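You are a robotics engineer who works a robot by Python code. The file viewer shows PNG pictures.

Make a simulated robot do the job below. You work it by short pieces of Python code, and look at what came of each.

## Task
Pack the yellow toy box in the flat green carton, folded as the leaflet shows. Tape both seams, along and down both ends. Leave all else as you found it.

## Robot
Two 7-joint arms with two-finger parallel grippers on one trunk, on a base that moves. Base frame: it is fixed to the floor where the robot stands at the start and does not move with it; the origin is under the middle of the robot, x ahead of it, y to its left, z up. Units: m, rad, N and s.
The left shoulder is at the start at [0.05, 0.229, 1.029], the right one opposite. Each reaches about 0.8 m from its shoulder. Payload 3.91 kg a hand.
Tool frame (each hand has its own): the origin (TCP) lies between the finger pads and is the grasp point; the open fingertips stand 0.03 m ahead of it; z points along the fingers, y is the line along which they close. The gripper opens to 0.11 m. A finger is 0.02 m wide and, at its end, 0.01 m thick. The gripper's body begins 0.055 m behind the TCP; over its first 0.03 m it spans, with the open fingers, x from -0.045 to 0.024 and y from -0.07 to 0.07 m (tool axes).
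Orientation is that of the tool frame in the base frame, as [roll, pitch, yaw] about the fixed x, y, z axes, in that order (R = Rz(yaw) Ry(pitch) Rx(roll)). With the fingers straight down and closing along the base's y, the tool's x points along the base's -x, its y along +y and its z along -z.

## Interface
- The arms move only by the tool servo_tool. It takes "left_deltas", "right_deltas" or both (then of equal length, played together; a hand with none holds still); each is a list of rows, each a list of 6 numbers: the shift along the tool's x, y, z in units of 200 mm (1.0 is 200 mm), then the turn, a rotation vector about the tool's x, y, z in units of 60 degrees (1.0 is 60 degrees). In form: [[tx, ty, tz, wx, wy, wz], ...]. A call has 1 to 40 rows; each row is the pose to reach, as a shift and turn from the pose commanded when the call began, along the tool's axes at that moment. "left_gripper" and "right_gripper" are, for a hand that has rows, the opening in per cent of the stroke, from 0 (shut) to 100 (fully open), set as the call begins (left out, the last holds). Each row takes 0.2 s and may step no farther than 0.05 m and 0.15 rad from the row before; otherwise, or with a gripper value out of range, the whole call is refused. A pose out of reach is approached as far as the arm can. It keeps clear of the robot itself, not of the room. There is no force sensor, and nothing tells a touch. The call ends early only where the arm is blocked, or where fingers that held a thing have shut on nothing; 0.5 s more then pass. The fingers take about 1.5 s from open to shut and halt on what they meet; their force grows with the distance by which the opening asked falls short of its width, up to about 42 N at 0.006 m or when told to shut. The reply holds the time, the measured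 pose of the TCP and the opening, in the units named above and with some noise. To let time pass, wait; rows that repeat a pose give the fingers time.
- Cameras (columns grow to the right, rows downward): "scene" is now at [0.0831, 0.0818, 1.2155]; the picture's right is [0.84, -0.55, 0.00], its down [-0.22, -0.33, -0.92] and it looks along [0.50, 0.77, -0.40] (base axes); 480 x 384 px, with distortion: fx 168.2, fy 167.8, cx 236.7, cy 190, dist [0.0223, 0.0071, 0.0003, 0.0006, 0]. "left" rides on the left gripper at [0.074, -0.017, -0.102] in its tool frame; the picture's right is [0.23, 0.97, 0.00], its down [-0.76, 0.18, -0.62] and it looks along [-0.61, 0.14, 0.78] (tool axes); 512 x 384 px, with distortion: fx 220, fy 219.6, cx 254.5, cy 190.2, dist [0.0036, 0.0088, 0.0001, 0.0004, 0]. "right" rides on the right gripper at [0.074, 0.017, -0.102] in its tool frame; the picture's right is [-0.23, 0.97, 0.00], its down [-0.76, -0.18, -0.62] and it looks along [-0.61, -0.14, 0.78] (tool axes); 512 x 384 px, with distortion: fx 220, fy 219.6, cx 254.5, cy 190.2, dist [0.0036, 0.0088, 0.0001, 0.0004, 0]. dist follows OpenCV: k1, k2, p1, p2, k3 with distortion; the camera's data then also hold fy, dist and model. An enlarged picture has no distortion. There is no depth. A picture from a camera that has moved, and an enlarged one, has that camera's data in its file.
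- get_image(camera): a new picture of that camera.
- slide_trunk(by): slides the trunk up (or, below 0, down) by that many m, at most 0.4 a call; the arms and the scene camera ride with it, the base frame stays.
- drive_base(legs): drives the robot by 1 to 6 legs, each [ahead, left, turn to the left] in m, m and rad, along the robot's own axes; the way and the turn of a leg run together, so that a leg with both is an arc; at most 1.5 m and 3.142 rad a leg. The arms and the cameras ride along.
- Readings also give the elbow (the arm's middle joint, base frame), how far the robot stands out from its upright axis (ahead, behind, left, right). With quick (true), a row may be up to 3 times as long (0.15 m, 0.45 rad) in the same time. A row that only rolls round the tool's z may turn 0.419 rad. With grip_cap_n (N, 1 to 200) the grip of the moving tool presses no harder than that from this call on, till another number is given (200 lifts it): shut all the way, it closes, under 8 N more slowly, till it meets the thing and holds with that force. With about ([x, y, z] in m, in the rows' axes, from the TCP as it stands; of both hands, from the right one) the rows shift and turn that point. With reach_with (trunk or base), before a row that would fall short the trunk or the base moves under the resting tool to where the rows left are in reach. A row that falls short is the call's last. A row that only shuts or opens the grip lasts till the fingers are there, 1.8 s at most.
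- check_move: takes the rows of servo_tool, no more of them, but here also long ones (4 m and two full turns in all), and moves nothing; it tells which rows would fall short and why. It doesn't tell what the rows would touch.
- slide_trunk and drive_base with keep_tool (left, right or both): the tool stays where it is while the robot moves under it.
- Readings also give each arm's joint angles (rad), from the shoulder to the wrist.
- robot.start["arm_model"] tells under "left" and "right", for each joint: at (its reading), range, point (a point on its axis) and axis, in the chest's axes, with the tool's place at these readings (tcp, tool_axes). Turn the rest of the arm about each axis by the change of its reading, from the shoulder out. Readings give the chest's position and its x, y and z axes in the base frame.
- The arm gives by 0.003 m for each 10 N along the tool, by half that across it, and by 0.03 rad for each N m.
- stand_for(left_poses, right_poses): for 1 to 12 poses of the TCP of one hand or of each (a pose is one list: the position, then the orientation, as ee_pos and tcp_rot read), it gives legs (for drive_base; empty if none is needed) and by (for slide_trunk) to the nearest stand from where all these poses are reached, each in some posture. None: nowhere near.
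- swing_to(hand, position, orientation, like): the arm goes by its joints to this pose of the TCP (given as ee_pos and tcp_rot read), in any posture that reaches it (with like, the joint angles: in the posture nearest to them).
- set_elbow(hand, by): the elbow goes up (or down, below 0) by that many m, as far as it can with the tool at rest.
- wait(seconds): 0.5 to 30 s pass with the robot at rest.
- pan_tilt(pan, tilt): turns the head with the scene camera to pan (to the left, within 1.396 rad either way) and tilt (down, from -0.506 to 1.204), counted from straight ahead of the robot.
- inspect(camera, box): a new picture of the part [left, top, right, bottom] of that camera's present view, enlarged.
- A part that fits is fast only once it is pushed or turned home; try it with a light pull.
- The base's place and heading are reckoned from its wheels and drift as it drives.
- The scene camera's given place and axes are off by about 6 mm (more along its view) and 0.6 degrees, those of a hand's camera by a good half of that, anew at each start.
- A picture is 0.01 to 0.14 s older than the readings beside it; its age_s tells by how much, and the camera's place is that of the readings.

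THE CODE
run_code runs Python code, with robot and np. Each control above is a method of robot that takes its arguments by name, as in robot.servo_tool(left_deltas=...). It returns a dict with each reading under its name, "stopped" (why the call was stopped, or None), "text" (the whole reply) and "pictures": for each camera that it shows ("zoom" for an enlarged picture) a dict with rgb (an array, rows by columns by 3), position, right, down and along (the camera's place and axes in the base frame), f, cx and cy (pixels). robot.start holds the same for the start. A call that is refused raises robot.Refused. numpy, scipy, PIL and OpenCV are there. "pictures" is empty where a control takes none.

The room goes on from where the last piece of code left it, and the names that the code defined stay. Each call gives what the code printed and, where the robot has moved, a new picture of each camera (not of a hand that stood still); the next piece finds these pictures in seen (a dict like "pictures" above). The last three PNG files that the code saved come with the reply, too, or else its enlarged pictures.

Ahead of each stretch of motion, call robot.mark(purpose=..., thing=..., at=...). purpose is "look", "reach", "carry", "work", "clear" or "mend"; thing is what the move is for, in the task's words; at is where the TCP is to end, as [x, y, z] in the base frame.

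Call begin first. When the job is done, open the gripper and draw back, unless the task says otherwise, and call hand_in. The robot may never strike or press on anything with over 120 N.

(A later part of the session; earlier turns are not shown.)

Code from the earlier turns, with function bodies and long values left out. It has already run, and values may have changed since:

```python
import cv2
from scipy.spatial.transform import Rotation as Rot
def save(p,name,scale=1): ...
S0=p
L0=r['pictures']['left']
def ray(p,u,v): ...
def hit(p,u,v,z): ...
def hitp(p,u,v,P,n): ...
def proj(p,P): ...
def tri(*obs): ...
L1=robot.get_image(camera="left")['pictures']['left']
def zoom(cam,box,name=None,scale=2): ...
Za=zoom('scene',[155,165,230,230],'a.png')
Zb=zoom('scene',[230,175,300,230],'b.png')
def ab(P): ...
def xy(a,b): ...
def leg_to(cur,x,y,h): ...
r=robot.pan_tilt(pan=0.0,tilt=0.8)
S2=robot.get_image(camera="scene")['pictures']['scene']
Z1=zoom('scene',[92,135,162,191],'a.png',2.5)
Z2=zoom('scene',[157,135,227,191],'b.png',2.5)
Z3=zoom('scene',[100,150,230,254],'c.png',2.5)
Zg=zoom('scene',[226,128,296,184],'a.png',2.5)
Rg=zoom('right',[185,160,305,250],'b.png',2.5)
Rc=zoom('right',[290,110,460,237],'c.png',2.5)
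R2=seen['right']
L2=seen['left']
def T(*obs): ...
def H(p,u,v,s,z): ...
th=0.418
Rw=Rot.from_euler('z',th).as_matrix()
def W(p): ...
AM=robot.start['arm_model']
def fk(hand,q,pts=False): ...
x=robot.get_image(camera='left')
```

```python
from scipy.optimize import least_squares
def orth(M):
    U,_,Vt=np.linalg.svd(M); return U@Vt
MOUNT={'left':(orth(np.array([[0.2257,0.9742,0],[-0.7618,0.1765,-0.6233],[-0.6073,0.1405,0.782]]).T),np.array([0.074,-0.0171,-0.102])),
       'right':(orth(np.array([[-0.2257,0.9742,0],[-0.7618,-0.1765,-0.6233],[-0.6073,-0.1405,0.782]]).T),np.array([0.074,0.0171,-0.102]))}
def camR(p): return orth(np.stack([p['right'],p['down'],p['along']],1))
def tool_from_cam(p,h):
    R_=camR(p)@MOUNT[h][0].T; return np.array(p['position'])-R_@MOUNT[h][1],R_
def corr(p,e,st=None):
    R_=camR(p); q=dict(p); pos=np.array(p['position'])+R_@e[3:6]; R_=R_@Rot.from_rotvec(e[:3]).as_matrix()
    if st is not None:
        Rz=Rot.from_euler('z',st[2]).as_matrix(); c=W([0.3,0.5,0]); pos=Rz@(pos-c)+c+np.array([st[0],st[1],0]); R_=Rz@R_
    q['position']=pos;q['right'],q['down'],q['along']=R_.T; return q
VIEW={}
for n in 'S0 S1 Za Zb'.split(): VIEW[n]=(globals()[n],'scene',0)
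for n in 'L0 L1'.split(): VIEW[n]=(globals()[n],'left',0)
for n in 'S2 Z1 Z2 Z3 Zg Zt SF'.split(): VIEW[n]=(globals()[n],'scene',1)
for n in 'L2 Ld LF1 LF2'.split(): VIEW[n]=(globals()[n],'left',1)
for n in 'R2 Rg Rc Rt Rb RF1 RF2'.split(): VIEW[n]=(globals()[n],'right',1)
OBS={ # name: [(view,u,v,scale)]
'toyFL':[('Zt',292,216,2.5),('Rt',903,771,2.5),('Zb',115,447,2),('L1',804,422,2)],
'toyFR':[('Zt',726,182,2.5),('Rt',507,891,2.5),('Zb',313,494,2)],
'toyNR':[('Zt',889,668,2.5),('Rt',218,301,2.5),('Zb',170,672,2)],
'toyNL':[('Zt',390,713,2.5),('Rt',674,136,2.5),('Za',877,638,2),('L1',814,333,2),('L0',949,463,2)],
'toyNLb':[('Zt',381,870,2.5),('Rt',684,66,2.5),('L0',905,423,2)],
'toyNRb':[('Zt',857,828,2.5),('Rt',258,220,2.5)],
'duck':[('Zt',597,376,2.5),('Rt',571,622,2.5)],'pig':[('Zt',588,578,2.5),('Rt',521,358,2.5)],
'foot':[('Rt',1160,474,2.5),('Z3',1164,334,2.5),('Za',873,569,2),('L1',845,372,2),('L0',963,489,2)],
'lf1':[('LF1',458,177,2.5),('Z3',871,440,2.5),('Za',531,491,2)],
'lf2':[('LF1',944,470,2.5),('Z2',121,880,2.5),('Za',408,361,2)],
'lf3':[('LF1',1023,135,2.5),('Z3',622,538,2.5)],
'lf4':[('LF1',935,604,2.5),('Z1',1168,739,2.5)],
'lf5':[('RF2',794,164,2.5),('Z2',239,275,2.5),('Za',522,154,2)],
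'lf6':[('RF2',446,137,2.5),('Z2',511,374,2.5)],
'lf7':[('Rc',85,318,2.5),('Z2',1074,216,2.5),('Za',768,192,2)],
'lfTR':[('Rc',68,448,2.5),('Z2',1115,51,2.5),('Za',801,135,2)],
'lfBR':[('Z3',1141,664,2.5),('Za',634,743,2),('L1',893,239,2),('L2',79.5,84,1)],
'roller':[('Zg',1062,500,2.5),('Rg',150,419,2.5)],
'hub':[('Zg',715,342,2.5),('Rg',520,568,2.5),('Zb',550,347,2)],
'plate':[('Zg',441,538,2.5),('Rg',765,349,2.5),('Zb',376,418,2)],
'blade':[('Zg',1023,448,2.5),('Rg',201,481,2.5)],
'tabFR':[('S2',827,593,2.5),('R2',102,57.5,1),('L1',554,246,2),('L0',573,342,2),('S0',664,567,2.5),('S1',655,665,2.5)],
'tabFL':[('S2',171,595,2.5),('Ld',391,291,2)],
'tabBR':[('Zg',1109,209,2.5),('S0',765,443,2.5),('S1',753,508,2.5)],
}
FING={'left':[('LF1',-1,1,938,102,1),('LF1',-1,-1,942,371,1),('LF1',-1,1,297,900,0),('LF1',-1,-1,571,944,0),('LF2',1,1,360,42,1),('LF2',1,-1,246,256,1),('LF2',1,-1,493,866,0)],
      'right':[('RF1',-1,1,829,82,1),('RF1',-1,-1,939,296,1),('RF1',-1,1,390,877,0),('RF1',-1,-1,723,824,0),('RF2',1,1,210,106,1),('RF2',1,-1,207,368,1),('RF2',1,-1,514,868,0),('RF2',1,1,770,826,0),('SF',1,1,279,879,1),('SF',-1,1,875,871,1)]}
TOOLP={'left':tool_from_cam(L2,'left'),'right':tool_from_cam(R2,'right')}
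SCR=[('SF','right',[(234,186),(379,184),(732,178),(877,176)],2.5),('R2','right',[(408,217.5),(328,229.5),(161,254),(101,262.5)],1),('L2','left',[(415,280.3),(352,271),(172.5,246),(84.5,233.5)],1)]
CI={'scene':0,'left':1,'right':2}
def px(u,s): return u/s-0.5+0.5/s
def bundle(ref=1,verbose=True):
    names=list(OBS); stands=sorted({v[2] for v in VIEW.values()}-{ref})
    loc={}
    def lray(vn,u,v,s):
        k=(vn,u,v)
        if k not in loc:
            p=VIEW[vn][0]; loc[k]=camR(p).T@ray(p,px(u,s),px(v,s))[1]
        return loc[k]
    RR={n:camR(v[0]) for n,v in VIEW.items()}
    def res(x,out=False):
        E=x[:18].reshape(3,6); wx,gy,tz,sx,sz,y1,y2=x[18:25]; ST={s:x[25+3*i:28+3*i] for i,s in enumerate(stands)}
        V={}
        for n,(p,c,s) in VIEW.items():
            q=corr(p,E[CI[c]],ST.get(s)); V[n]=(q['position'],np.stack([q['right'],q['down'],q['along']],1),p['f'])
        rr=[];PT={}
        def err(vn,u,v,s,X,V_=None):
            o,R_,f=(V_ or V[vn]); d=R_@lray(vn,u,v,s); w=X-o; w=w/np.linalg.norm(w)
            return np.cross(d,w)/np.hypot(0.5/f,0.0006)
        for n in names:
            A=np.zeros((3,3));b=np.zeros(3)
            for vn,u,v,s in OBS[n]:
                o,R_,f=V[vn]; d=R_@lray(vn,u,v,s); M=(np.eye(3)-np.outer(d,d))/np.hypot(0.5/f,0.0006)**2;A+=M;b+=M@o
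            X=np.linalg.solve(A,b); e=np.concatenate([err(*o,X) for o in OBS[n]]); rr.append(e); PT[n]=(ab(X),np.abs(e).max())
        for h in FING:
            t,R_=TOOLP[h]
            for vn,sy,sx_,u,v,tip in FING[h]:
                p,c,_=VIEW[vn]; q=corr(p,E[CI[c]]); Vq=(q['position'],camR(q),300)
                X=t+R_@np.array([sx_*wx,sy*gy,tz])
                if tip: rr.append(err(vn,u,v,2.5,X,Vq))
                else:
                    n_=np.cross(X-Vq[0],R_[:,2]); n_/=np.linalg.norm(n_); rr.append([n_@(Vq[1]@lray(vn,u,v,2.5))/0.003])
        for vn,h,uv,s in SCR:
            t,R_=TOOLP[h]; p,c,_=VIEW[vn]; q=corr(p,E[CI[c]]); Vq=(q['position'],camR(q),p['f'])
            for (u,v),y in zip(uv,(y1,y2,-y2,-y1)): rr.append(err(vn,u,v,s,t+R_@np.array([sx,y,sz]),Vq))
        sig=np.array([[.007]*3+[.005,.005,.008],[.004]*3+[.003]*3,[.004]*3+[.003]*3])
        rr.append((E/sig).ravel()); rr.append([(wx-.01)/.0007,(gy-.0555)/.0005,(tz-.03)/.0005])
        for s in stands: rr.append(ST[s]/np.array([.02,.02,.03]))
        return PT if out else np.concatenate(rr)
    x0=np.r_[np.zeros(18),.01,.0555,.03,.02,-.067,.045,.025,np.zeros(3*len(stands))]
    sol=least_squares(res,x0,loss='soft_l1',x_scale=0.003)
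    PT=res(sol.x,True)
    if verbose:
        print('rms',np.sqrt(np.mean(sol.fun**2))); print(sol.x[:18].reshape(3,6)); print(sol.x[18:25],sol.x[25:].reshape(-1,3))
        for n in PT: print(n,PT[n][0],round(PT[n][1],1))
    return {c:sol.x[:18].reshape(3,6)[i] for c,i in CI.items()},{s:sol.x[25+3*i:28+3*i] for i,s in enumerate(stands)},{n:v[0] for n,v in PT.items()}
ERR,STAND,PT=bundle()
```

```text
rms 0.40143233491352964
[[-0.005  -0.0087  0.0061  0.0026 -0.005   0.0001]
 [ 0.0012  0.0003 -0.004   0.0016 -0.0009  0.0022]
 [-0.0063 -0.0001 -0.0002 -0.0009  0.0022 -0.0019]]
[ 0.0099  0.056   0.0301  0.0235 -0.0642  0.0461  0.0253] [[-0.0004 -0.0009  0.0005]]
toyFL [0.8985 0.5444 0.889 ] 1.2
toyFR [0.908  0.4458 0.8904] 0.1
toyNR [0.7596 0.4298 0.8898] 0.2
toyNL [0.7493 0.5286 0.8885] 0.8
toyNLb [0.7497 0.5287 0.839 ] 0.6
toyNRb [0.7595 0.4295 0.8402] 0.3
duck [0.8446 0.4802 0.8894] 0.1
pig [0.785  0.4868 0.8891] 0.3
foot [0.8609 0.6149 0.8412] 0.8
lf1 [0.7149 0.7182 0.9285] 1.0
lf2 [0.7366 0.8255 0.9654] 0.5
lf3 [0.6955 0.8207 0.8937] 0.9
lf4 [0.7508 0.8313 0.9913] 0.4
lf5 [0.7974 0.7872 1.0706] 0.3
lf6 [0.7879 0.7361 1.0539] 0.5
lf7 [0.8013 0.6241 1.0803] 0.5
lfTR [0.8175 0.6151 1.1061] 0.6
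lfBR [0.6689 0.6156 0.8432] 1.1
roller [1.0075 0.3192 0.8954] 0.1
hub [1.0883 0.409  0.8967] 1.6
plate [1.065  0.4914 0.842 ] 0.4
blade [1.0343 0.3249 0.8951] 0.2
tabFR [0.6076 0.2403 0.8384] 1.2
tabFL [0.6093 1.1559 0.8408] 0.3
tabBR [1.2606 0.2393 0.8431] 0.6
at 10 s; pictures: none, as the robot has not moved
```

```python
ZT=0.8395
def fix(p,cam):
    "corrected picture, with its pose in the table frame"
    q=corr(p,ERR[cam]); 
    for k in ('position','right','down','along'): q[k]=Rw.T@q[k]
    q['raw']=p; q['cam']=cam
    return q
def look(cam,name=None,scale=2.5):
    q=fix(robot.get_image(camera=cam)['pictures'][cam],cam)
    if name: save(q,name,scale)
    return q
def zm(cam,box,name=None,scale=2.5): return fix(zoom(cam,box,name,scale),cam)
def zat(cam,P,size,name=None,scale=2.5):
    p=look(cam); u,v=proj(p,P); h,w=p['rgb'].shape[:2]
    d=(np.array(P)-p['position'])@p['along']; hw=min(size/2*p['f']/d,w/2); hh=hw*h/w
    u=np.clip(u,hw,w-hw); v=np.clip(v,hh,h-hh)
    return zm(cam,[u-hw,v-hh,u+hw,v+hh],name,scale)
def Hh(p,u,v,z,s=2.5): return hit(p,px(u,s),px(v,s),z)
def Tt(*obs,s=2.5):
    X,e=tri(*[(p,px(u,s),px(v,s)) for p,u,v in obs]); return X,round(max(e),4)
def top(p,z,a0,a1,b0,b1,res=0.001):
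    aa=np.arange(a1,a0,-res);bb=np.arange(b1,b0,-res);B,A=np.meshgrid(bb,aa)
    uv=proj(p,np.stack([A.ravel(),B.ravel(),np.full(A.size,z)],1)).reshape(*A.shape,2).astype(np.float32)
    return cv2.remap(p['rgb'],uv[...,0],uv[...,1],cv2.INTER_CUBIC)
fRc=fix(Rc,'right');fL1=fix(L1,'left');fRg=fix(Rg,'right');fZg=fix(Zg,'scene');fZb=fix(Zb,'scene');fZa=fix(Za,'scene')
for n,(u,v) in dict(r1=(128,582),r2=(177,727),l1=(1123,273),l2=(1102,449)).items(): print(n,Hh(fRc,u,v,.847))
for n,(u,v) in dict(nr=(845,440),fr=(835,520),nl=(980,412),slot=(976,500),slot2=(986,476)).items(): print(n,Hh(fL1,u,v,.847,2))
for n,(u,v) in dict(nr=(46,385),r1=(116,324)).items(): print(n,Hh(fZb,u,v,.847,2))
for n,(u,v) in dict(slotfar=(830,249),slot2=(780,286)).items(): print(n,Hh(fZa,u,v,.85,2))
print('r1',tri((fRc,px(128,2.5),px(582,2.5)),(fZb,px(116,2),px(324,2))))
im=top(fix(R2,'right'),.845,.55,1.35,.15,1.25); im2=top(fL1,.845,.55,1.35,.15,1.25)
save(im,'a.png');save(im2,'b.png')
save(np.vstack([top(fRg,.895,.98,1.16,.28,.64,0.0003),top(fZg,.895,.98,1.16,.28,.64,0.0003)]),'c.png')
fS2=fix(S2,'scene')
for u,v in [(700,745),(1100,752)]: print('bed foot',Hh(fS2,u,v,0))
for u,v in [(700,687),(1100,707)]: print('bed rail',Hh(fS2,u,v,0.495))
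print('bed corner', tri((fix(S0,'scene'),496/2.5,642/2.5),(fix(L0,'left'),838/2,141/2),(fL1,767/2,118/2)))
```

```text
r1 [1.0729 0.6546 0.847 ]
r2 [1.164  0.6699 0.847 ]
l1 [1.0076 1.0309 0.847 ]
l2 [1.0918 1.0453 0.847 ]
nr [0.9998 0.649  0.847 ]
fr [1.2242 0.6896 0.847 ]
nl [0.9707 0.821  0.847 ]
slot [1.1994 0.9088 0.847 ]
slot2 [1.1309 0.8954 0.847 ]
nr [0.9983 0.6502 0.847 ]
r1 [1.078  0.6575 0.847 ]
slotfar [1.201 0.905 0.85 ]
slot2 [1.126 0.893 0.85 ]
r1 (array([1.0708, 0.6537, 0.8505]), [0.0008524140495161901, 0.0008524140495160407])
bed foot [0.5989 0.2789 0.    ]
bed foot [ 0.6136 -0.7741  0.    ]
bed rail [0.5934 0.3633 0.495 ]
bed rail [ 0.5765 -0.3535  0.495 ]
bed corner (array([0.6015, 0.6258, 0.4839]), [0.0003977722257716389, 0.000811638307593543, 0.0011498145645091275])
at 10 s; pictures: a.png, b.png, c.png
```

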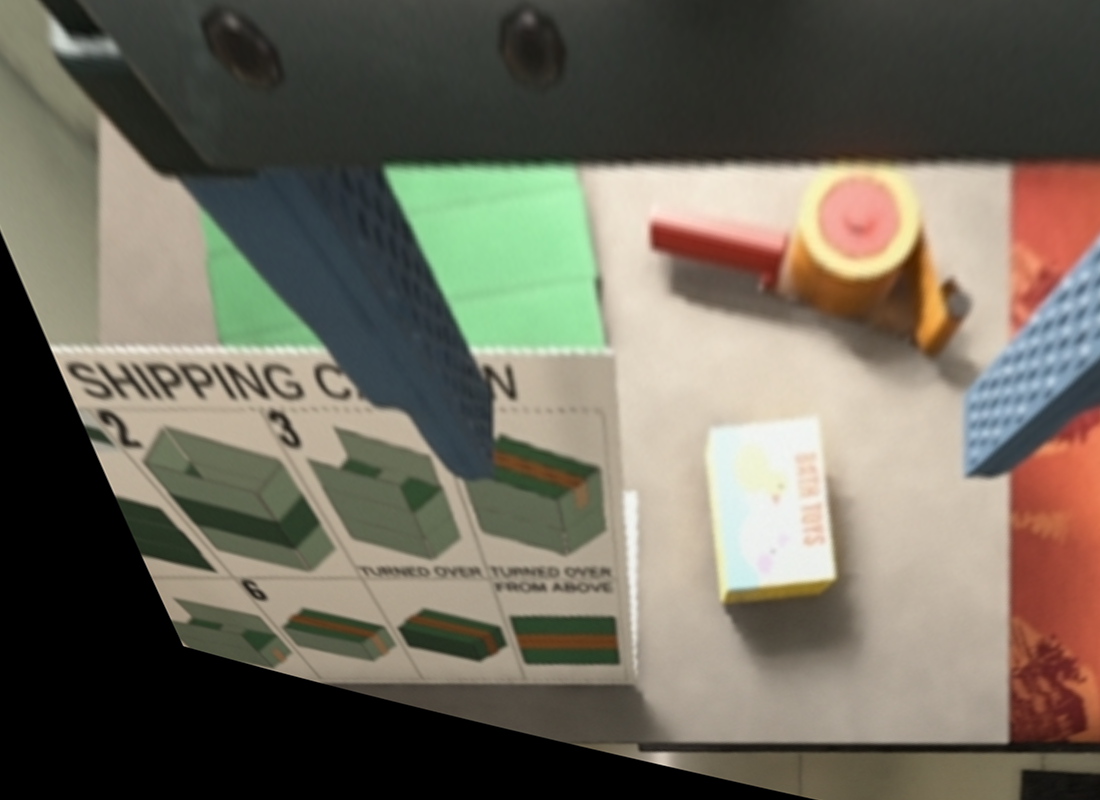

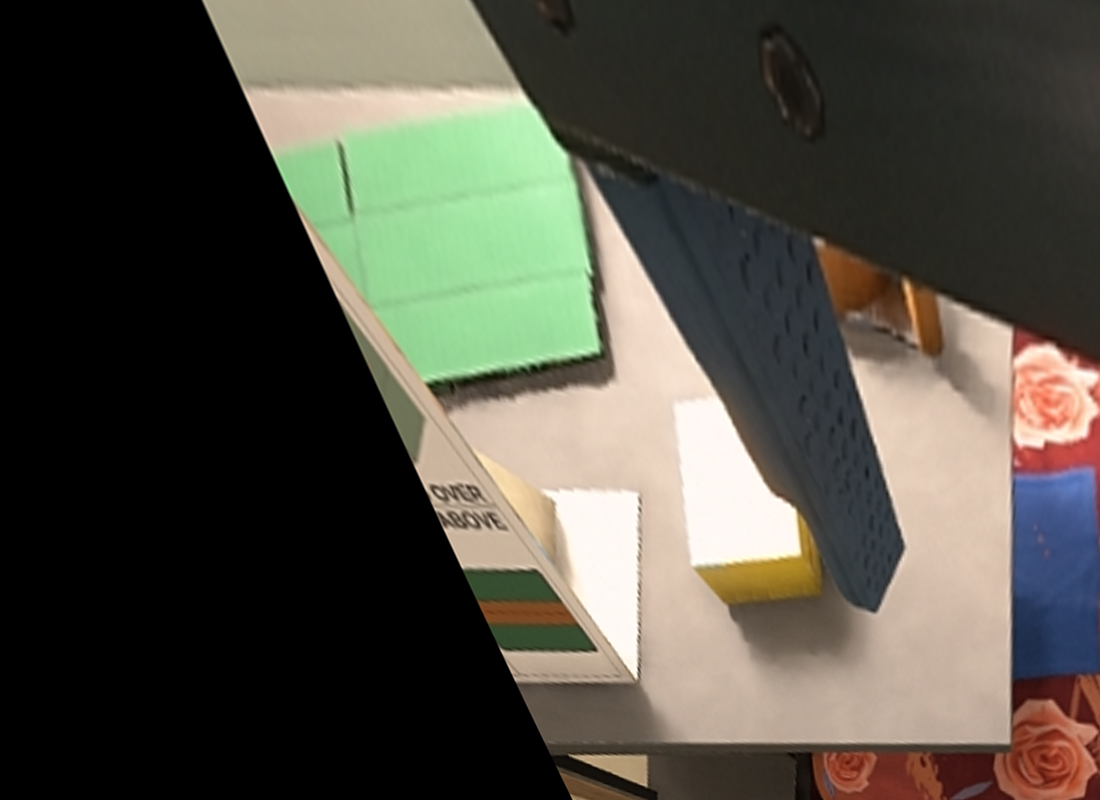

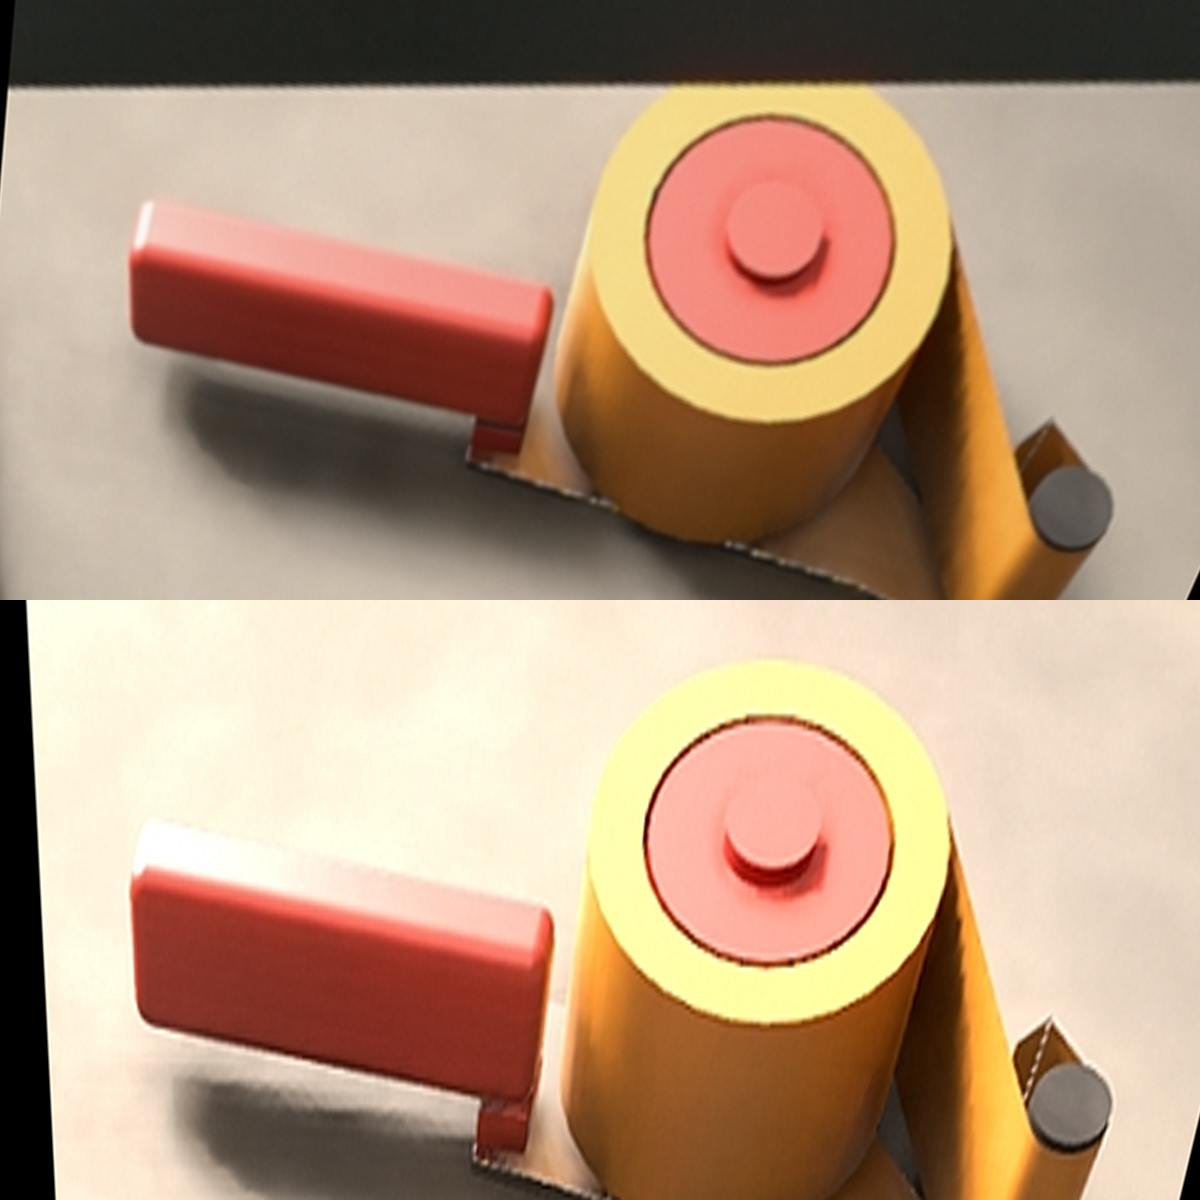

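```python
from scipy.spatial.transform import Slerp
D=np.pi/180
def unit(v): v=np.array(v,float); return v/np.linalg.norm(v)
def dirv(deg): return np.array([np.cos(deg*D),np.sin(deg*D),0.])
UP=np.array([0,0,1.])
def ori(z,x):
    z=unit(z); x=np.array(x,float); x=unit(x-z*(x@z)); return np.stack([x,np.cross(z,x),z],1)
def tilt(az,t):
    "fingers lean t deg from straight down toward azimuth az; camera on the upper (far) side"
    return ori(dirv(az)*np.sin(t*D)-UP*np.cos(t*D), dirv(az)*np.cos(t*D)+UP*np.sin(t*D))
def rot(ax,deg): return Rot.from_rotvec(unit(ax)*deg*D).as_matrix()
def ang(A,B): return Rot.from_matrix(A.T@B).magnitude()
ST={'r':r}
def meas(h,r=None):
    r=r or ST['r']; return Rw.T@np.array(r[h+'_ee_pos']),Rw.T@Rot.from_euler('xyz',r[h+'_tcp_rot']).as_matrix()
def campose(h):
    t,R_=tool_from_cam(robot.get_image(camera=h)['pictures'][h],h); return Rw.T@t,Rw.T@R_
def stand(r=None):
    r=r or ST['r']; x,y,hd=r['robot x, y, heading']; p=Rw.T@np.array([x,y,0]); return np.array([p[0],p[1],(hd-th)/D,r['chest position'][2]])
def chest(s): return np.array([s[0],s[1],s[3]]),rot(UP,s[2])
def ikstep(h,q,p,R_,s,it=30,bias=None):
    c,C=chest(s); p=C.T@(np.array(p)-c); R_=C.T@R_; q=np.array(q,float); rg=np.array(AM[h]['range'])
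    for k in range(it):
        t,Rt_,P,Ax=fk(h,q,True); e=np.r_[p-t,0.3*Rot.from_matrix(R_@Rt_.T).as_rotvec()]
        if np.linalg.norm(e)<2e-4: break
        J=np.vstack([np.cross(Ax,t-P).T,0.3*Ax.T]); w=np.ones(7)
        for _ in range(3):
            Jw=J*w; dq=w*(Jw.T@np.linalg.solve(Jw@Jw.T+1e-4*np.eye(6),e))
            bad=((q+dq>rg[:,1])&(q>=rg[:,1]-1e-3))|((q+dq<rg[:,0])&(q<=rg[:,0]+1e-3))
            if not (bad&(w>0)).any(): break
            w[bad]=0
        q=np.clip(q+dq*min(1,0.3/max(1e-9,np.abs(dq).max())),rg[:,0],rg[:,1])
    return q,np.linalg.norm(e),(P@C.T+c)
def iks(h,p,R_,s,n=25):
    rg=np.array(AM[h]['range']); rng=np.random.default_rng(0); out=[]
    for i in range(n):
        q,e,P=ikstep(h,rng.uniform(rg[:,0]*.8,rg[:,1]*.8),p,R_,s,50)
        if e<5e-4: out.append((np.minimum(q-rg[:,0],rg[:,1]-q).min(),q,P[3]))
    return sorted(out,key=lambda o:-o[0])
CMD={h:campose(h) for h in ('left','right')}
def nsteps(A,B,v,w): return max(1,int(np.ceil(max(np.linalg.norm(A[0]-B[0])/v,ang(A[1],B[1])/w))))
def lerp(A,B,t): return (np.array(A[0])*(1-t)+np.array(B[0])*t, A[1]@Rot.from_rotvec(Rot.from_matrix(A[1].T@B[1]).as_rotvec()*t).as_matrix())
def path(start,wps,v=0.04,w=0.13,n=None,sm=1):
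    "poses along the waypoints, evenly timed, corners rounded"
    P=[start]+[(np.array(p,float),R_) for p,R_ in wps]
    L=np.r_[0,np.cumsum([max(1e-6,np.linalg.norm(a[0]-b[0])/v,ang(a[1],b[1])/w) for a,b in zip(P,P[1:])])]
    n=n or max(1,int(np.ceil(L[-1]))); out=[start]
    for s in np.linspace(0,L[-1],n+1)[1:]:
        i=min(np.searchsorted(L,s-1e-9)-1,len(P)-2); i=max(i,0); out.append(lerp(P[i],P[i+1],(s-L[i])/(L[i+1]-L[i])))
    for _ in range(sm):
        out=[out[0]]+[lerp(b,lerp(a,c,.5),.5) for a,b,c in zip(out,out[1:],out[2:])]+[out[-1]]
    return out[1:]
def rows(start,poses):
    return [[*map(float,start[1].T@(p-start[0])/0.2),*map(float,Rot.from_matrix(start[1].T@R_).as_rotvec()/(60*D))] for p,R_ in poses]
def sim(h,poses,s=None,q=None,every=3):
    s=stand() if s is None else s; q=ST['r'][h+'_joint angles'] if q is None else q
    for i,(p,R_) in enumerate(poses):
        q,e,P=ikstep(h,q,p,R_,s)
        if i%every==0 or i==len(poses)-1 or e>1e-3: print(i,p.round(3),'q',q.round(2),'elb',P[3].round(2),'wr',P[5].round(2),'SHORT %.3f'%e if e>1e-3 else '')
    return q
LOG=[]
def report(hs=('left','right')):
    r=ST['r']
    for h in hs:
        m=meas(h); c=campose(h); LOG.append((h,r['time'],CMD[h],m,c))
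        print(h,'cmd',CMD[h][0],'meas-cmd mm',((m[0]-CMD[h][0])*1e3).round(1),'cam-cmd',((c[0]-CMD[h][0])*1e3).round(1),'rot deg',(Rot.from_matrix(c[1]@CMD[h][1].T).as_rotvec()/D).round(1),'open',r[h+'_opening'],'elb',(Rw.T@r[h+'_elbow']).round(3),'q',r[h+'_joint angles'])
    print('t',r['time'],'stand',stand())
def go(left=None,right=None,lg=None,rg=None,cap=None,quiet=False,**kw):
    ps={h:list(p) for h,p in (('left',left),('right',right)) if p is not None}
    n=max(len(p) for p in ps.values())
    for h in ps: ps[h]+= [ps[h][-1]]*(n-len(ps[h]))
    i=0
    while i<n:
        j=min(n,i+40)
        for k in range(i,j):
            if any(ang(CMD[h][1],ps[h][k][1])>3.0 for h in ps): j=k;break
        a={h+'_deltas':rows(CMD[h],ps[h][i:j]) for h in ps}
        if i==0:
            if lg is not None: a['left_gripper']=float(np.clip(lg/0.11*100,0,100))
            if rg is not None: a['right_gripper']=float(np.clip(rg/0.11*100,0,100))
            if cap is not None: a['grip_cap_n']=cap
        r=robot.servo_tool(**a,**kw); ST['r']=r
        extra={k:v for k,v in r.items() if k not in robot.start and k!='pictures'}
        if extra: print('EXTRA',extra)
        for h in ps: CMD[h]=ps[h][j-1]
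        if r['stopped'] or any(np.linalg.norm(meas(h)[0]-CMD[h][0])>0.02 for h in ps):
            print('STOPPED/OFF',r['stopped']); report(ps); 
            for h in ps: CMD[h]=campose(h)
            raise RuntimeError('move ended short')
        i=j
    if not quiet: report(ps)
def sync(hs=('left','right')):
    for h in hs: CMD[h]=campose(h)
def chk(**ps):
    for h,p in ps.items():
        k=max(1,int(np.ceil(len(p)/39))); pp=p[k-1::k]+([p[-1]] if len(p)%k else [])
        print(h,robot.check_move(**{h+'_deltas':rows(CMD[h],pp)})['text'])
def mark(purpose,thing,at): robot.mark(purpose=purpose,thing=thing,at=[round(float(x),4) for x in W(at)])
# gun at home
GU=dirv(78); GV=dirv(-12); GO=np.array([1.0076,0.3187,0])
print(Tt((fZg,504,394),(fRg,716,449)),Tt((fZg,91,374),(fRg,1140,446)),Tt((fZg,499,502),(fRg,716,385)),Tt((fZg,97,456),(fRg,1130,384)))
sG=np.array([0.28,0.5,60,1.11])
gp=GO+0.19*GU+0.03*GV+UP*0.878
for sg in (1,-1):
    print('x=',sg,'u')
    for nm,p,R_ in (('home',gp,ori(-UP,sg*GU)),('park',[0.96,0.277,0.878],ori(-UP,sg*dirv(240)))):
        for o in iks('right',p,R_,sG)[:3]: print(nm,round(o[0],2),o[1].round(2),o[2].round(2))
print(CMD,stand())
```

```text
(array([1.0474, 0.4789, 0.9057]), 0.0017) (array([1.0919, 0.6011, 0.8855]), 0.0001) (array([1.0652, 0.4749, 0.8552]), 0.0009) (array([1.0956, 0.6011, 0.8527]), 0.0008)
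x= 1 u
home 0.53 [ 1.4   1.31 -1.5   0.79 -1.54  1.48 -0.84] [0.81 0.37 1.09]
home 0.38 [ 1.82  0.64  2.19  0.79  0.85  1.22 -1.54] [0.79 0.53 1.16]
home 0.32 [ 0.85  1.18 -0.44  0.79 -2.07  1.69 -0.89] [0.8  0.38 1.04]
park 0.77 [1.89 0.71 1.8  1.45 1.26 1.18 1.07] [0.8  0.51 1.18]
park 0.72 [ 1.75  0.68  1.76  1.45 -1.75 -1.29 -2.1 ] [0.8  0.52 1.15]
park 0.69 [ 1.72  0.68  1.75  1.45 -1.72 -1.32 -2.1 ] [0.8  0.52 1.14]
x= -1 u
home 0.65 [ 1.66  0.57  1.92  0.79 -1.91 -1.35 -1.62] [0.79 0.55 1.13]
home 0.65 [1.65 0.57 1.9  0.79 1.25 1.36 1.52] [0.79 0.56 1.12]
home 0.57 [ 1.71  0.59  2.    0.79 -2.03 -1.31 -1.6 ] [0.79 0.55 1.14]
park 0.62 [ 2.35  0.8   1.89  1.45  0.74  0.88 -1.84] [0.78 0.44 1.25]
park 0.5 [ 1.45  2.07 -1.67  1.45 -1.49  1.38 -0.63] [0.68 0.18 1.12]
park 0.49 [ 1.64  2.08 -1.73  1.45 -1.59  1.47 -0.63] [0.68 0.17 1.1 ]
{'left': (array([0.5508, 0.9547, 1.2322]), array([[-1.    , -0.0028, -0.0004],
       [-0.0028,  1.    , -0.0007],
       [ 0.0004, -0.0007, -1.    ]])), 'right': (array([0.6782, 0.5736, 1.3071]), array([[-1.    , -0.0027, -0.0005],
       [-0.0027,  1.    , -0.0001],
       [ 0.0005, -0.0001, -1.    ]]))} [0.1988 0.5646 0.     1.2277]
at 10 s; pictures: none, as the robot has not moved
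```

```python
Rg1=ori(-UP,GU)
p=path(CMD['right'],[([0.70,0.44,1.27],Rg1)])
sim('right',p); chk(right=p)
mark('reach','tape gun',[0.70,0.44,1.27])
go(right=p,rg=0.06)
R3=look('right','a.png')
```

```text
0 [0.68  0.564 1.304] q [ 2.1   0.06 -1.53  0.99 -1.15  1.91 -2.  ] elb [0.52 0.34 1.39] wr [0.68 0.56 1.49] 
3 [0.684 0.535 1.296] q [ 2.11  0.15 -1.57  1.07 -1.13  1.88 -1.64] elb [0.51 0.31 1.39] wr [0.68 0.54 1.49] 
6 [0.689 0.507 1.289] q [ 2.12  0.23 -1.62  1.14 -1.11  1.85 -1.29] elb [0.51 0.28 1.39] wr [0.69 0.51 1.48] 
9 [0.694 0.478 1.281] q [ 2.13  0.31 -1.68  1.2  -1.09  1.82 -0.95] elb [0.5  0.26 1.39] wr [0.69 0.48 1.47] 
12 [0.698 0.45  1.273] q [ 2.15  0.38 -1.74  1.24 -1.08  1.79 -0.62] elb [0.5  0.24 1.39] wr [0.7  0.45 1.46] 
13 [0.7  0.44 1.27] q [ 2.16  0.4  -1.76  1.25 -1.07  1.78 -0.51] elb [0.49 0.23 1.39] wr [0.7  0.44 1.46] 
right every row is in reach
EXTRA {"right joints allow a turn about the tool's z of": [3.84, -2.443]}
right cmd [0.7  0.44 1.27] meas-cmd mm [0.8 1.3 0.1] cam-cmd [-0.7  2.  -1.6] rot deg [ 0.2  0.  -0.2] open 0.0597 elb [0.491 0.237 1.398] q [2.197, 0.396, -1.84, 1.253, -1.023, 1.742, -0.531]
t 13.7 stand [0.1988 0.5646 0.     1.2294]
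at 14 s; pictures: scene, right, a.png
```

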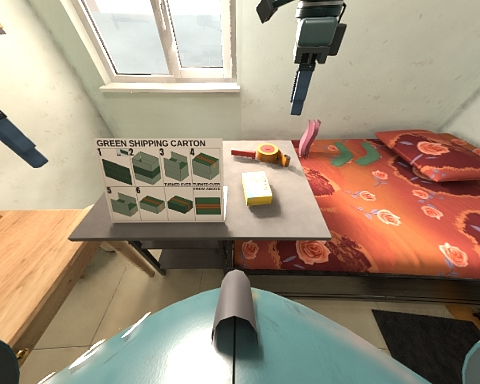

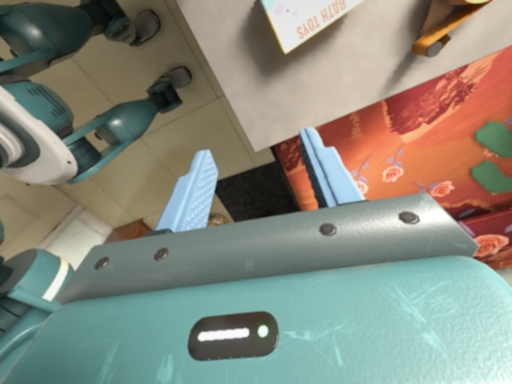

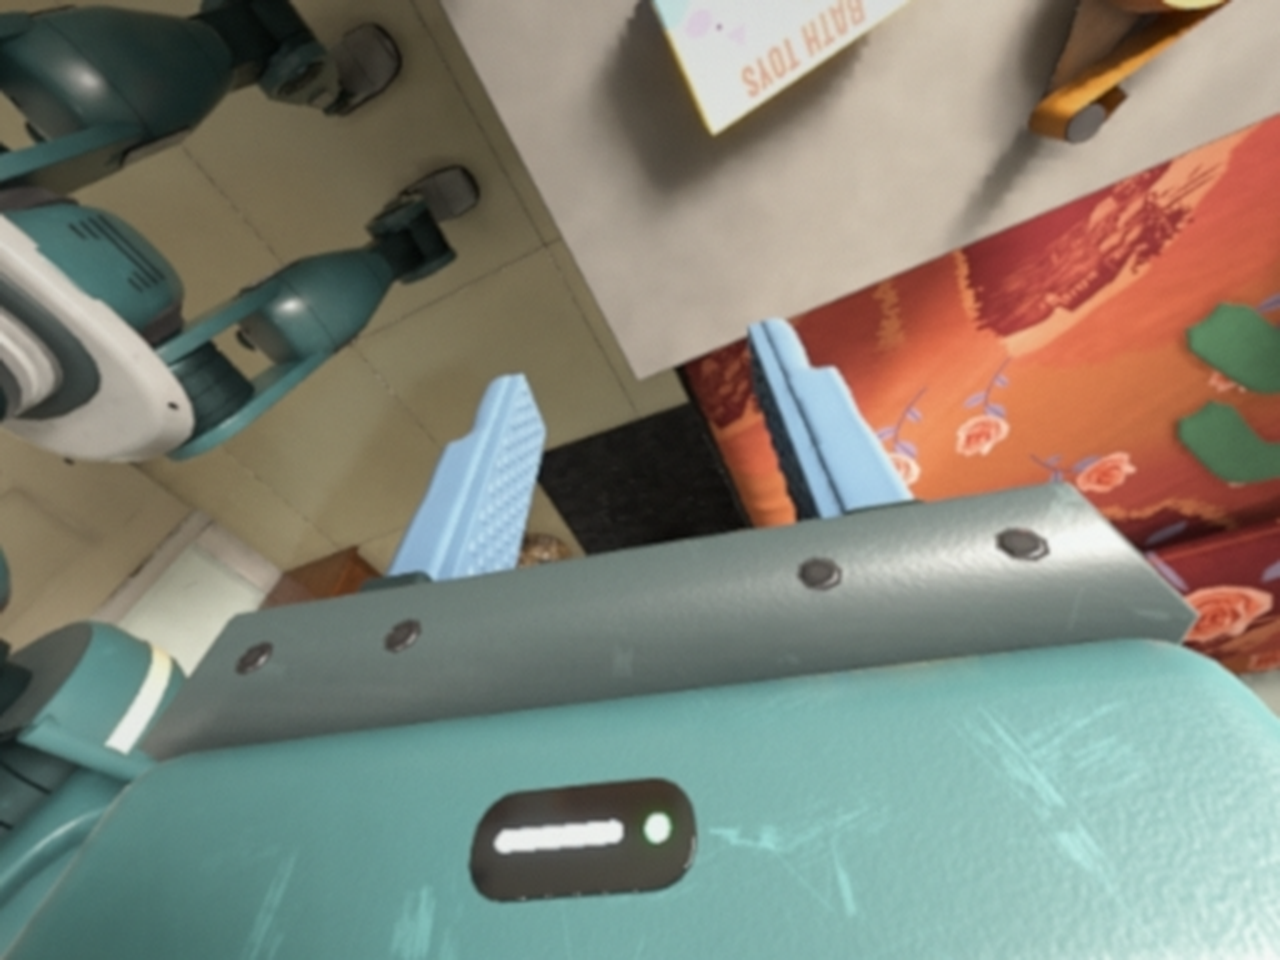

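```python
print('toe',Hh(R3,478,190,0.02),Hh(R3,398,45,0.02))
s0=stand(); s1=np.array([0.285,0.56,55,s0[3]]); q=ST['r']['right_joint angles']
for t in np.linspace(0,1,11):
    q,e,P=ikstep('right',q,*CMD['right'],s0+(s1-s0)*t); print(q.round(2),round(e,4),P[3].round(2))
p=path(CMD['right'],[([0.95,0.45,1.05],Rg1)]); q=sim('right',p,s1,q)
s2=s1.copy(); s2[3]=1.12
p=path(p[-1],[(gp+UP*.07,Rg1),(gp,Rg1)]); q=sim('right',p,s2,q)
```

```text
toe [0.2939 0.4181 0.02  ] [0.3037 0.6902 0.02  ]
[ 2.2   0.39 -1.84  1.25 -1.02  1.74 -0.53] 0.0 [0.49 0.23 1.4 ]
[ 2.25  0.55 -1.86  1.41 -1.02  1.75 -0.44] 0.0001 [0.51 0.22 1.4 ]
[ 2.31  0.7  -1.89  1.55 -1.03  1.76 -0.35] 0.0001 [0.53 0.2  1.39]
[ 2.37  0.85 -1.91  1.68 -1.03  1.8  -0.27] 0.0 [0.55 0.19 1.38]
[ 2.45  1.   -1.93  1.79 -1.03  1.85 -0.19] 0.0 [0.57 0.18 1.37]
[ 2.53  1.14 -1.94  1.89 -1.04  1.93 -0.1 ] 0.0 [0.6  0.18 1.35]
[ 2.69  1.27 -2.03  1.98 -1.02  2.01 -0.02] 0.0 [0.62 0.18 1.32]
[ 2.97  1.33 -2.28  2.06 -0.99  2.01  0.06] 0.0219 [0.65 0.2  1.31]
[ 2.97  1.38 -2.23  2.15 -0.96  2.01  0.24] 0.0626 [0.69 0.23 1.3 ]
[ 2.97  1.42 -2.15  2.27 -0.87  2.01  0.46] 0.0986 [0.73 0.27 1.29]
[ 2.97  1.45 -1.99  2.41 -0.68  2.01  0.75] 0.1262 [0.76 0.31 1.28]
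0 [0.728 0.441 1.246] q [ 2.97  1.49 -2.18  2.35 -0.9   2.01  0.59] elb [0.76 0.31 1.27] wr [0.68 0.56 1.41] SHORT 0.133
1 [0.756 0.442 1.221] q [ 2.97  1.52 -2.35  2.24 -1.11  2.01  0.39] elb [0.77 0.31 1.26] wr [0.73 0.57 1.39] SHORT 0.136
2 [0.783 0.443 1.197] q [ 2.97  1.56 -2.47  2.08 -1.29  2.01  0.18] elb [0.77 0.31 1.24] wr [0.79 0.58 1.37] SHORT 0.133
3 [0.811 0.444 1.172] q [ 2.97  1.61 -2.54  1.93 -1.44  2.01 -0.02] elb [0.76 0.3  1.23] wr [0.85 0.57 1.35] SHORT 0.124
4 [0.839 0.446 1.148] q [ 2.97  1.68 -2.57  1.81 -1.57  2.01 -0.2 ] elb [0.76 0.3  1.2 ] wr [0.89 0.55 1.32] SHORT 0.110
6 [0.894 0.448 1.099] q [ 2.01  1.91 -1.68  1.85 -1.63  1.9  -0.46] elb [0.7  0.24 1.19] wr [0.89 0.45 1.29] 
8 [0.95 0.45 1.05] q [ 1.97  1.81 -1.83  1.62 -1.66  1.7  -0.58] elb [0.72 0.25 1.2 ] wr [0.95 0.45 1.24] 
0 [0.98  0.461 1.026] q [ 2.03  1.65 -1.68  1.42 -1.66  1.92 -0.64] elb [0.75 0.29 1.12] wr [0.98 0.46 1.22] 
3 [1.064 0.493 0.951] q [ 1.83  1.37 -1.85  0.93 -1.52  1.58 -0.85] elb [0.79 0.36 1.14] wr [1.06 0.49 1.14] 
5 [1.076 0.498 0.878] q [ 1.63  1.29 -1.9   0.79 -1.36  1.39 -0.92] elb [0.8  0.39 1.12] wr [1.08 0.5  1.07]
at 14 s; pictures: none, as the robot has not moved
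```

```python
def drive(a,b,h,keep=None):
    g=W([a,b,0]); leg=leg_to(ST['r']['robot x, y, heading'],g[0],g[1],th+h*D); s0=stand()
    kw={'keep_tool':keep} if keep else {}
    r=robot.drive_base(legs=[leg],**kw); ST['r']=r
    print('drive',r['stopped'],{k:v for k,v in r.items() if k not in robot.start and k!='pictures'},stand())
    sync()
def trunk(z,keep=None):
    kw={'keep_tool':keep} if keep else {}
    r=robot.slide_trunk(by=float(z-stand()[3]),**kw); ST['r']=r
    print('trunk',r['stopped'],{k:v for k,v in r.items() if k not in robot.start and k!='pictures'},stand()); sync()
def head(P):
    s=stand(); d=np.array(P)-np.array([s[0],s[1],s[3]+0.22]); pan=np.arctan2(d[1],d[0])-s[2]*D; t=np.arctan2(-d[2],np.hypot(d[0],d[1]))
    ST['r']=robot.pan_tilt(pan=float(np.clip(pan,-1.39,1.39)),tilt=float(np.clip(t,-.5,1.2)))
def sync(hs=('left','right')):
    for h in hs: CMD[h]=lerp(campose(h),meas(h),0.5)
p=path(CMD['right'],[([0.79,0.42,1.07],Rg1)]); q=sim('right',p)
for t in np.linspace(0,1,6):
    q,e,P=ikstep('right',q,*p[-1],s0+(s1-s0)*t); print(q.round(2),round(e,4),P[3].round(2))
assert e<1e-3
mark('reach','tape gun',gp)
go(right=p)
drive(0.285,0.56,55,keep='right'); head([0.95,0.5,0.85]); report()
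```

```text
0 [0.715 0.437 1.237] q [ 2.14  0.4  -1.86  1.26 -1.06  1.68 -0.55] elb [0.5  0.23 1.38] wr [0.72 0.44 1.43] 
3 [0.76  0.427 1.137] q [ 1.96  0.38 -1.93  1.19 -1.16  1.52 -0.63] elb [0.52 0.24 1.33] wr [0.76 0.43 1.33] 
5 [0.79 0.42 1.07] q [ 1.82  0.32 -1.97  1.05 -1.2   1.43 -0.71] elb [0.54 0.25 1.3 ] wr [0.79 0.42 1.26] 
[ 1.82  0.32 -1.97  1.05 -1.2   1.43 -0.71] 0.0 [0.54 0.25 1.3 ]
[ 1.93  0.69 -2.04  1.43 -1.26  1.38 -0.53] 0.0 [0.58 0.21 1.31]
[ 2.07  1.05 -2.13  1.72 -1.35  1.42 -0.39] 0.0 [0.61 0.19 1.3 ]
[ 2.24  1.44 -2.19  1.95 -1.48  1.58 -0.3 ] 0.0 [0.63 0.17 1.25]
[ 2.36  1.89 -2.08  2.14 -1.63  1.9  -0.29] 0.0 [0.64 0.18 1.17]
[ 2.1   2.23 -1.71  2.27 -1.64  2.   -0.36] 0.0001 [0.63 0.2  1.14]
EXTRA {"right joints allow a turn about the tool's z of": [3.84, -2.269]}
right cmd [0.79 0.42 1.07] meas-cmd mm [-2.   1.4 -0.5] cam-cmd [-1.7 -0.6 -0.1] rot deg [0.1 0.1 0.1] open 0.0597 elb [0.54  0.252 1.293] q [1.815, 0.328, -1.96, 1.045, -1.211, 1.429, -0.716]
t 15.5 stand [0.1987 0.5646 0.     1.2294]
drive None {} [ 0.2842  0.5631 55.1758  1.2286]
left cmd [0.1683 1.0748 1.2334] meas-cmd mm [-0.1  0.4  0.9] cam-cmd [-0.1 -0.6 -0.8] rot deg [-0.1 -0.   0. ] open 0.1097 elb [-0.075  0.961  1.29 ] q [2.323, 1.328, -1.782, 1.869, 1.911, -2.009, 0.599]
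right cmd [0.79   0.4198 1.0697] meas-cmd mm [-0.5 -0.3  0.5] cam-cmd [ 0.5  0.1 -0.5] rot deg [ 0.1  0.  -0. ] open 0.0597 elb [0.623 0.202 1.131] q [2.138, 2.243, -1.724, 2.264, -1.653, 2.019, -0.368]
t 25.4 stand [ 0.2842  0.5631 55.1758  1.2286]
at 25 s; pictures: scene, right, left
```

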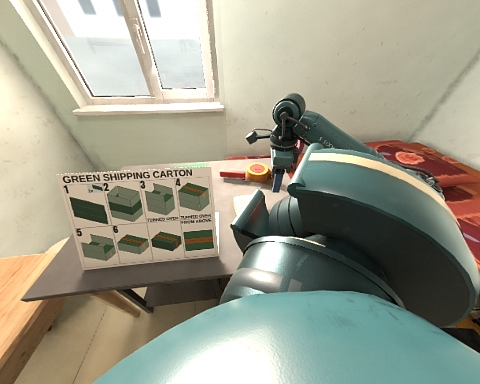

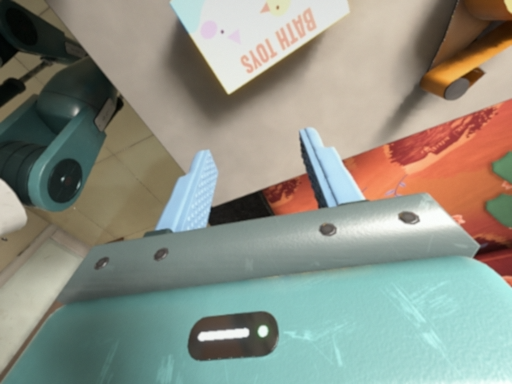

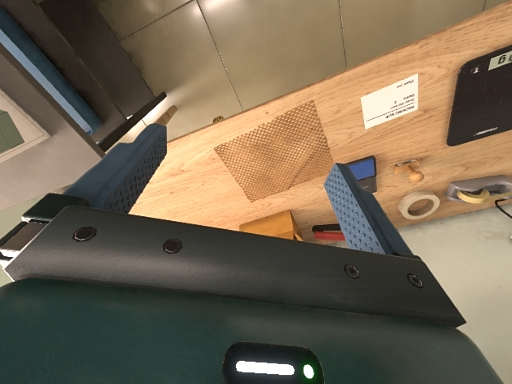

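```python
tw=np.zeros(3)
def W(p): return Rw@np.array(p,float)+tw
def Wi(p): return Rw.T@(np.array(p,float)-tw)
def fix(p,cam):
    q=corr(p,ERR[cam]); q['position']=Wi(q['position'])
    for k in ('right','down','along'): q[k]=Rw.T@q[k]
    q['raw']=p; q['cam']=cam
    return q
def meas(h,r=None):
    r=r or ST['r']; return Wi(r[h+'_ee_pos']),Rw.T@Rot.from_euler('xyz',r[h+'_tcp_rot']).as_matrix()
def campose(h):
    t,R_=tool_from_cam(robot.get_image(camera=h)['pictures'][h],h); return Wi(t),Rw.T@R_
def stand(r=None):
    r=r or ST['r']; x,y,hd=r['robot x, y, heading']; p=Wi([x,y,0]); return np.array([p[0],p[1],(hd-th)/D,r['chest position'][2]])
def report(hs=('left','right')):
    r=ST['r']
    for h in hs:
        m=meas(h); c=campose(h); LOG.append((h,r['time'],CMD[h],m,c))
        t,_=fk(h,r[h+'_joint angles']); s=stand(); t=rot(UP,s[2])@t+np.array([s[0],s[1],s[3]])
        print(h,'cmd',CMD[h][0],'| meas',((m[0]-CMD[h][0])*1e3).round(1),'cam',((c[0]-CMD[h][0])*1e3).round(1),'fk',((t-CMD[h][0])*1e3).round(1),'rot',(Rot.from_matrix(c[1]@CMD[h][1].T).as_rotvec()/D).round(1),'open',r[h+'_opening'],'elb',Wi(r[h+'_elbow']).round(2),'q',np.round(r[h+'_joint angles'],2))
    print('t',r['time'],'stand',stand())
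LP=np.array([PT[k] for k in 'lf1 lf2 lf3 lf4 lf5 lf6 lf7'.split()]); LC=LP.mean(0); LN=np.linalg.svd(LP-LC)[2][2]; LN*=np.sign(LN[2])
LU=unit(np.cross(UP,LN)); LV=np.cross(LN,LU); print(LN,LU,LV)
def rect(p,O,U,V,w,h,res):
    X=O+np.arange(0,w,res)[None,:,None]*U+np.arange(0,h,res)[:,None,None]*V
    uv=proj(p,X.reshape(-1,3)).reshape(*X.shape[:2],2).astype(np.float32)
    uv[((X-p['position'])@p['along'])<0.02]=-10
    return cv2.remap(p['rgb'],uv[...,0],uv[...,1],cv2.INTER_CUBIC)
LO=LC+LU*((np.array([0.817,1.04,1.106])-LC)@LU)+LV*((np.array([0.817,1.04,1.106])-LC)@LV)
sift=cv2.SIFT_create(4000,contrastThreshold=0.02)
def feats(p):
    g=cv2.cvtColor(rect(p,LO,LU,-LV,.43,.31,.0005),cv2.COLOR_RGB2GRAY); k,d=sift.detectAndCompute(cv2.GaussianBlur(g,(0,0),1.0),cv2.erode((g>0).astype(np.uint8),np.ones((15,15))))
    return np.array([LO+LU*(x.pt[0]-.25)*.0005-LV*(x.pt[1]-.25)*.0005 for x in k]),d
REF=[feats(fix(z,'scene')) for z in (Z1,Z2,Z3)]
def leaf_obs(p):
    X,d=feats(p); A=[];B=[]
    for Xr,dr in REF:
        for m,n in cv2.BFMatcher().knnMatch(dr,d,2):
            if m.distance<0.7*n.distance and np.linalg.norm(Xr[m.queryIdx]-X[m.trainIdx])<0.05: A.append(Xr[m.queryIdx]);B.append(X[m.trainIdx])
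    return [(p['position'],unit(b-p['position']),a,1.0) for a,b in zip(A,B)]
def pt_obs(p,u,v,X,s=2.5,w=3.): o,d=ray(p,px(u,s),px(v,s)); return [(o,d,np.array(X),w)]
def reloc(obs,apply=False):
    global Rw,tw,th
    O=np.array([o[0] for o in obs]);Dd=np.array([o[1] for o in obs]);X=np.array([o[2] for o in obs]);w=np.array([o[3] for o in obs]);c=np.array([.8,.6,0])
    def f(x):
        Rz=rot(UP,x[2]/D); o=(O-c)@Rz.T+c+[x[0],x[1],0]; v=X-o; v/=np.linalg.norm(v,axis=1)[:,None]
        return (np.cross(Dd@Rz.T,v)*w[:,None]).ravel()/0.001
    s=least_squares(f,np.zeros(3),loss='soft_l1',x_scale=.003); x=s.x
    print('reloc n',len(obs),'shift mm',(x[:2]*1e3).round(1),'deg',round(x[2]/D,2),'median mrad',np.median(np.linalg.norm(s.fun.reshape(-1,3),axis=1)/w).round(2))
    if apply:
        Rz=rot(UP,x[2]/D); t=c-Rz@c+[x[0],x[1],0]   # new = Rz old + t
        for h in CMD: CMD[h]=(Rz@CMD[h][0]+t,Rz@CMD[h][1])
        Rw=Rw@Rz.T; tw=tw-Rw@t; th=th-x[2]
    return x
A1=zm('scene',[55,150,225,286],'a.png'); o1=leaf_obs(A1); reloc(o1)
A2=zm('scene',[210,145,280,201],'b.png'); A3=look('right','c.png')
```

```text
[-0.8662  0.005   0.4997] [-0.0058 -1.      0.    ] [ 0.4997 -0.0029  0.8662]
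reloc n 471 shift mm [-0.5 -0.7] deg -0.06 median mrad 0.45
at 25 s; pictures: a.png, b.png, c.png
```

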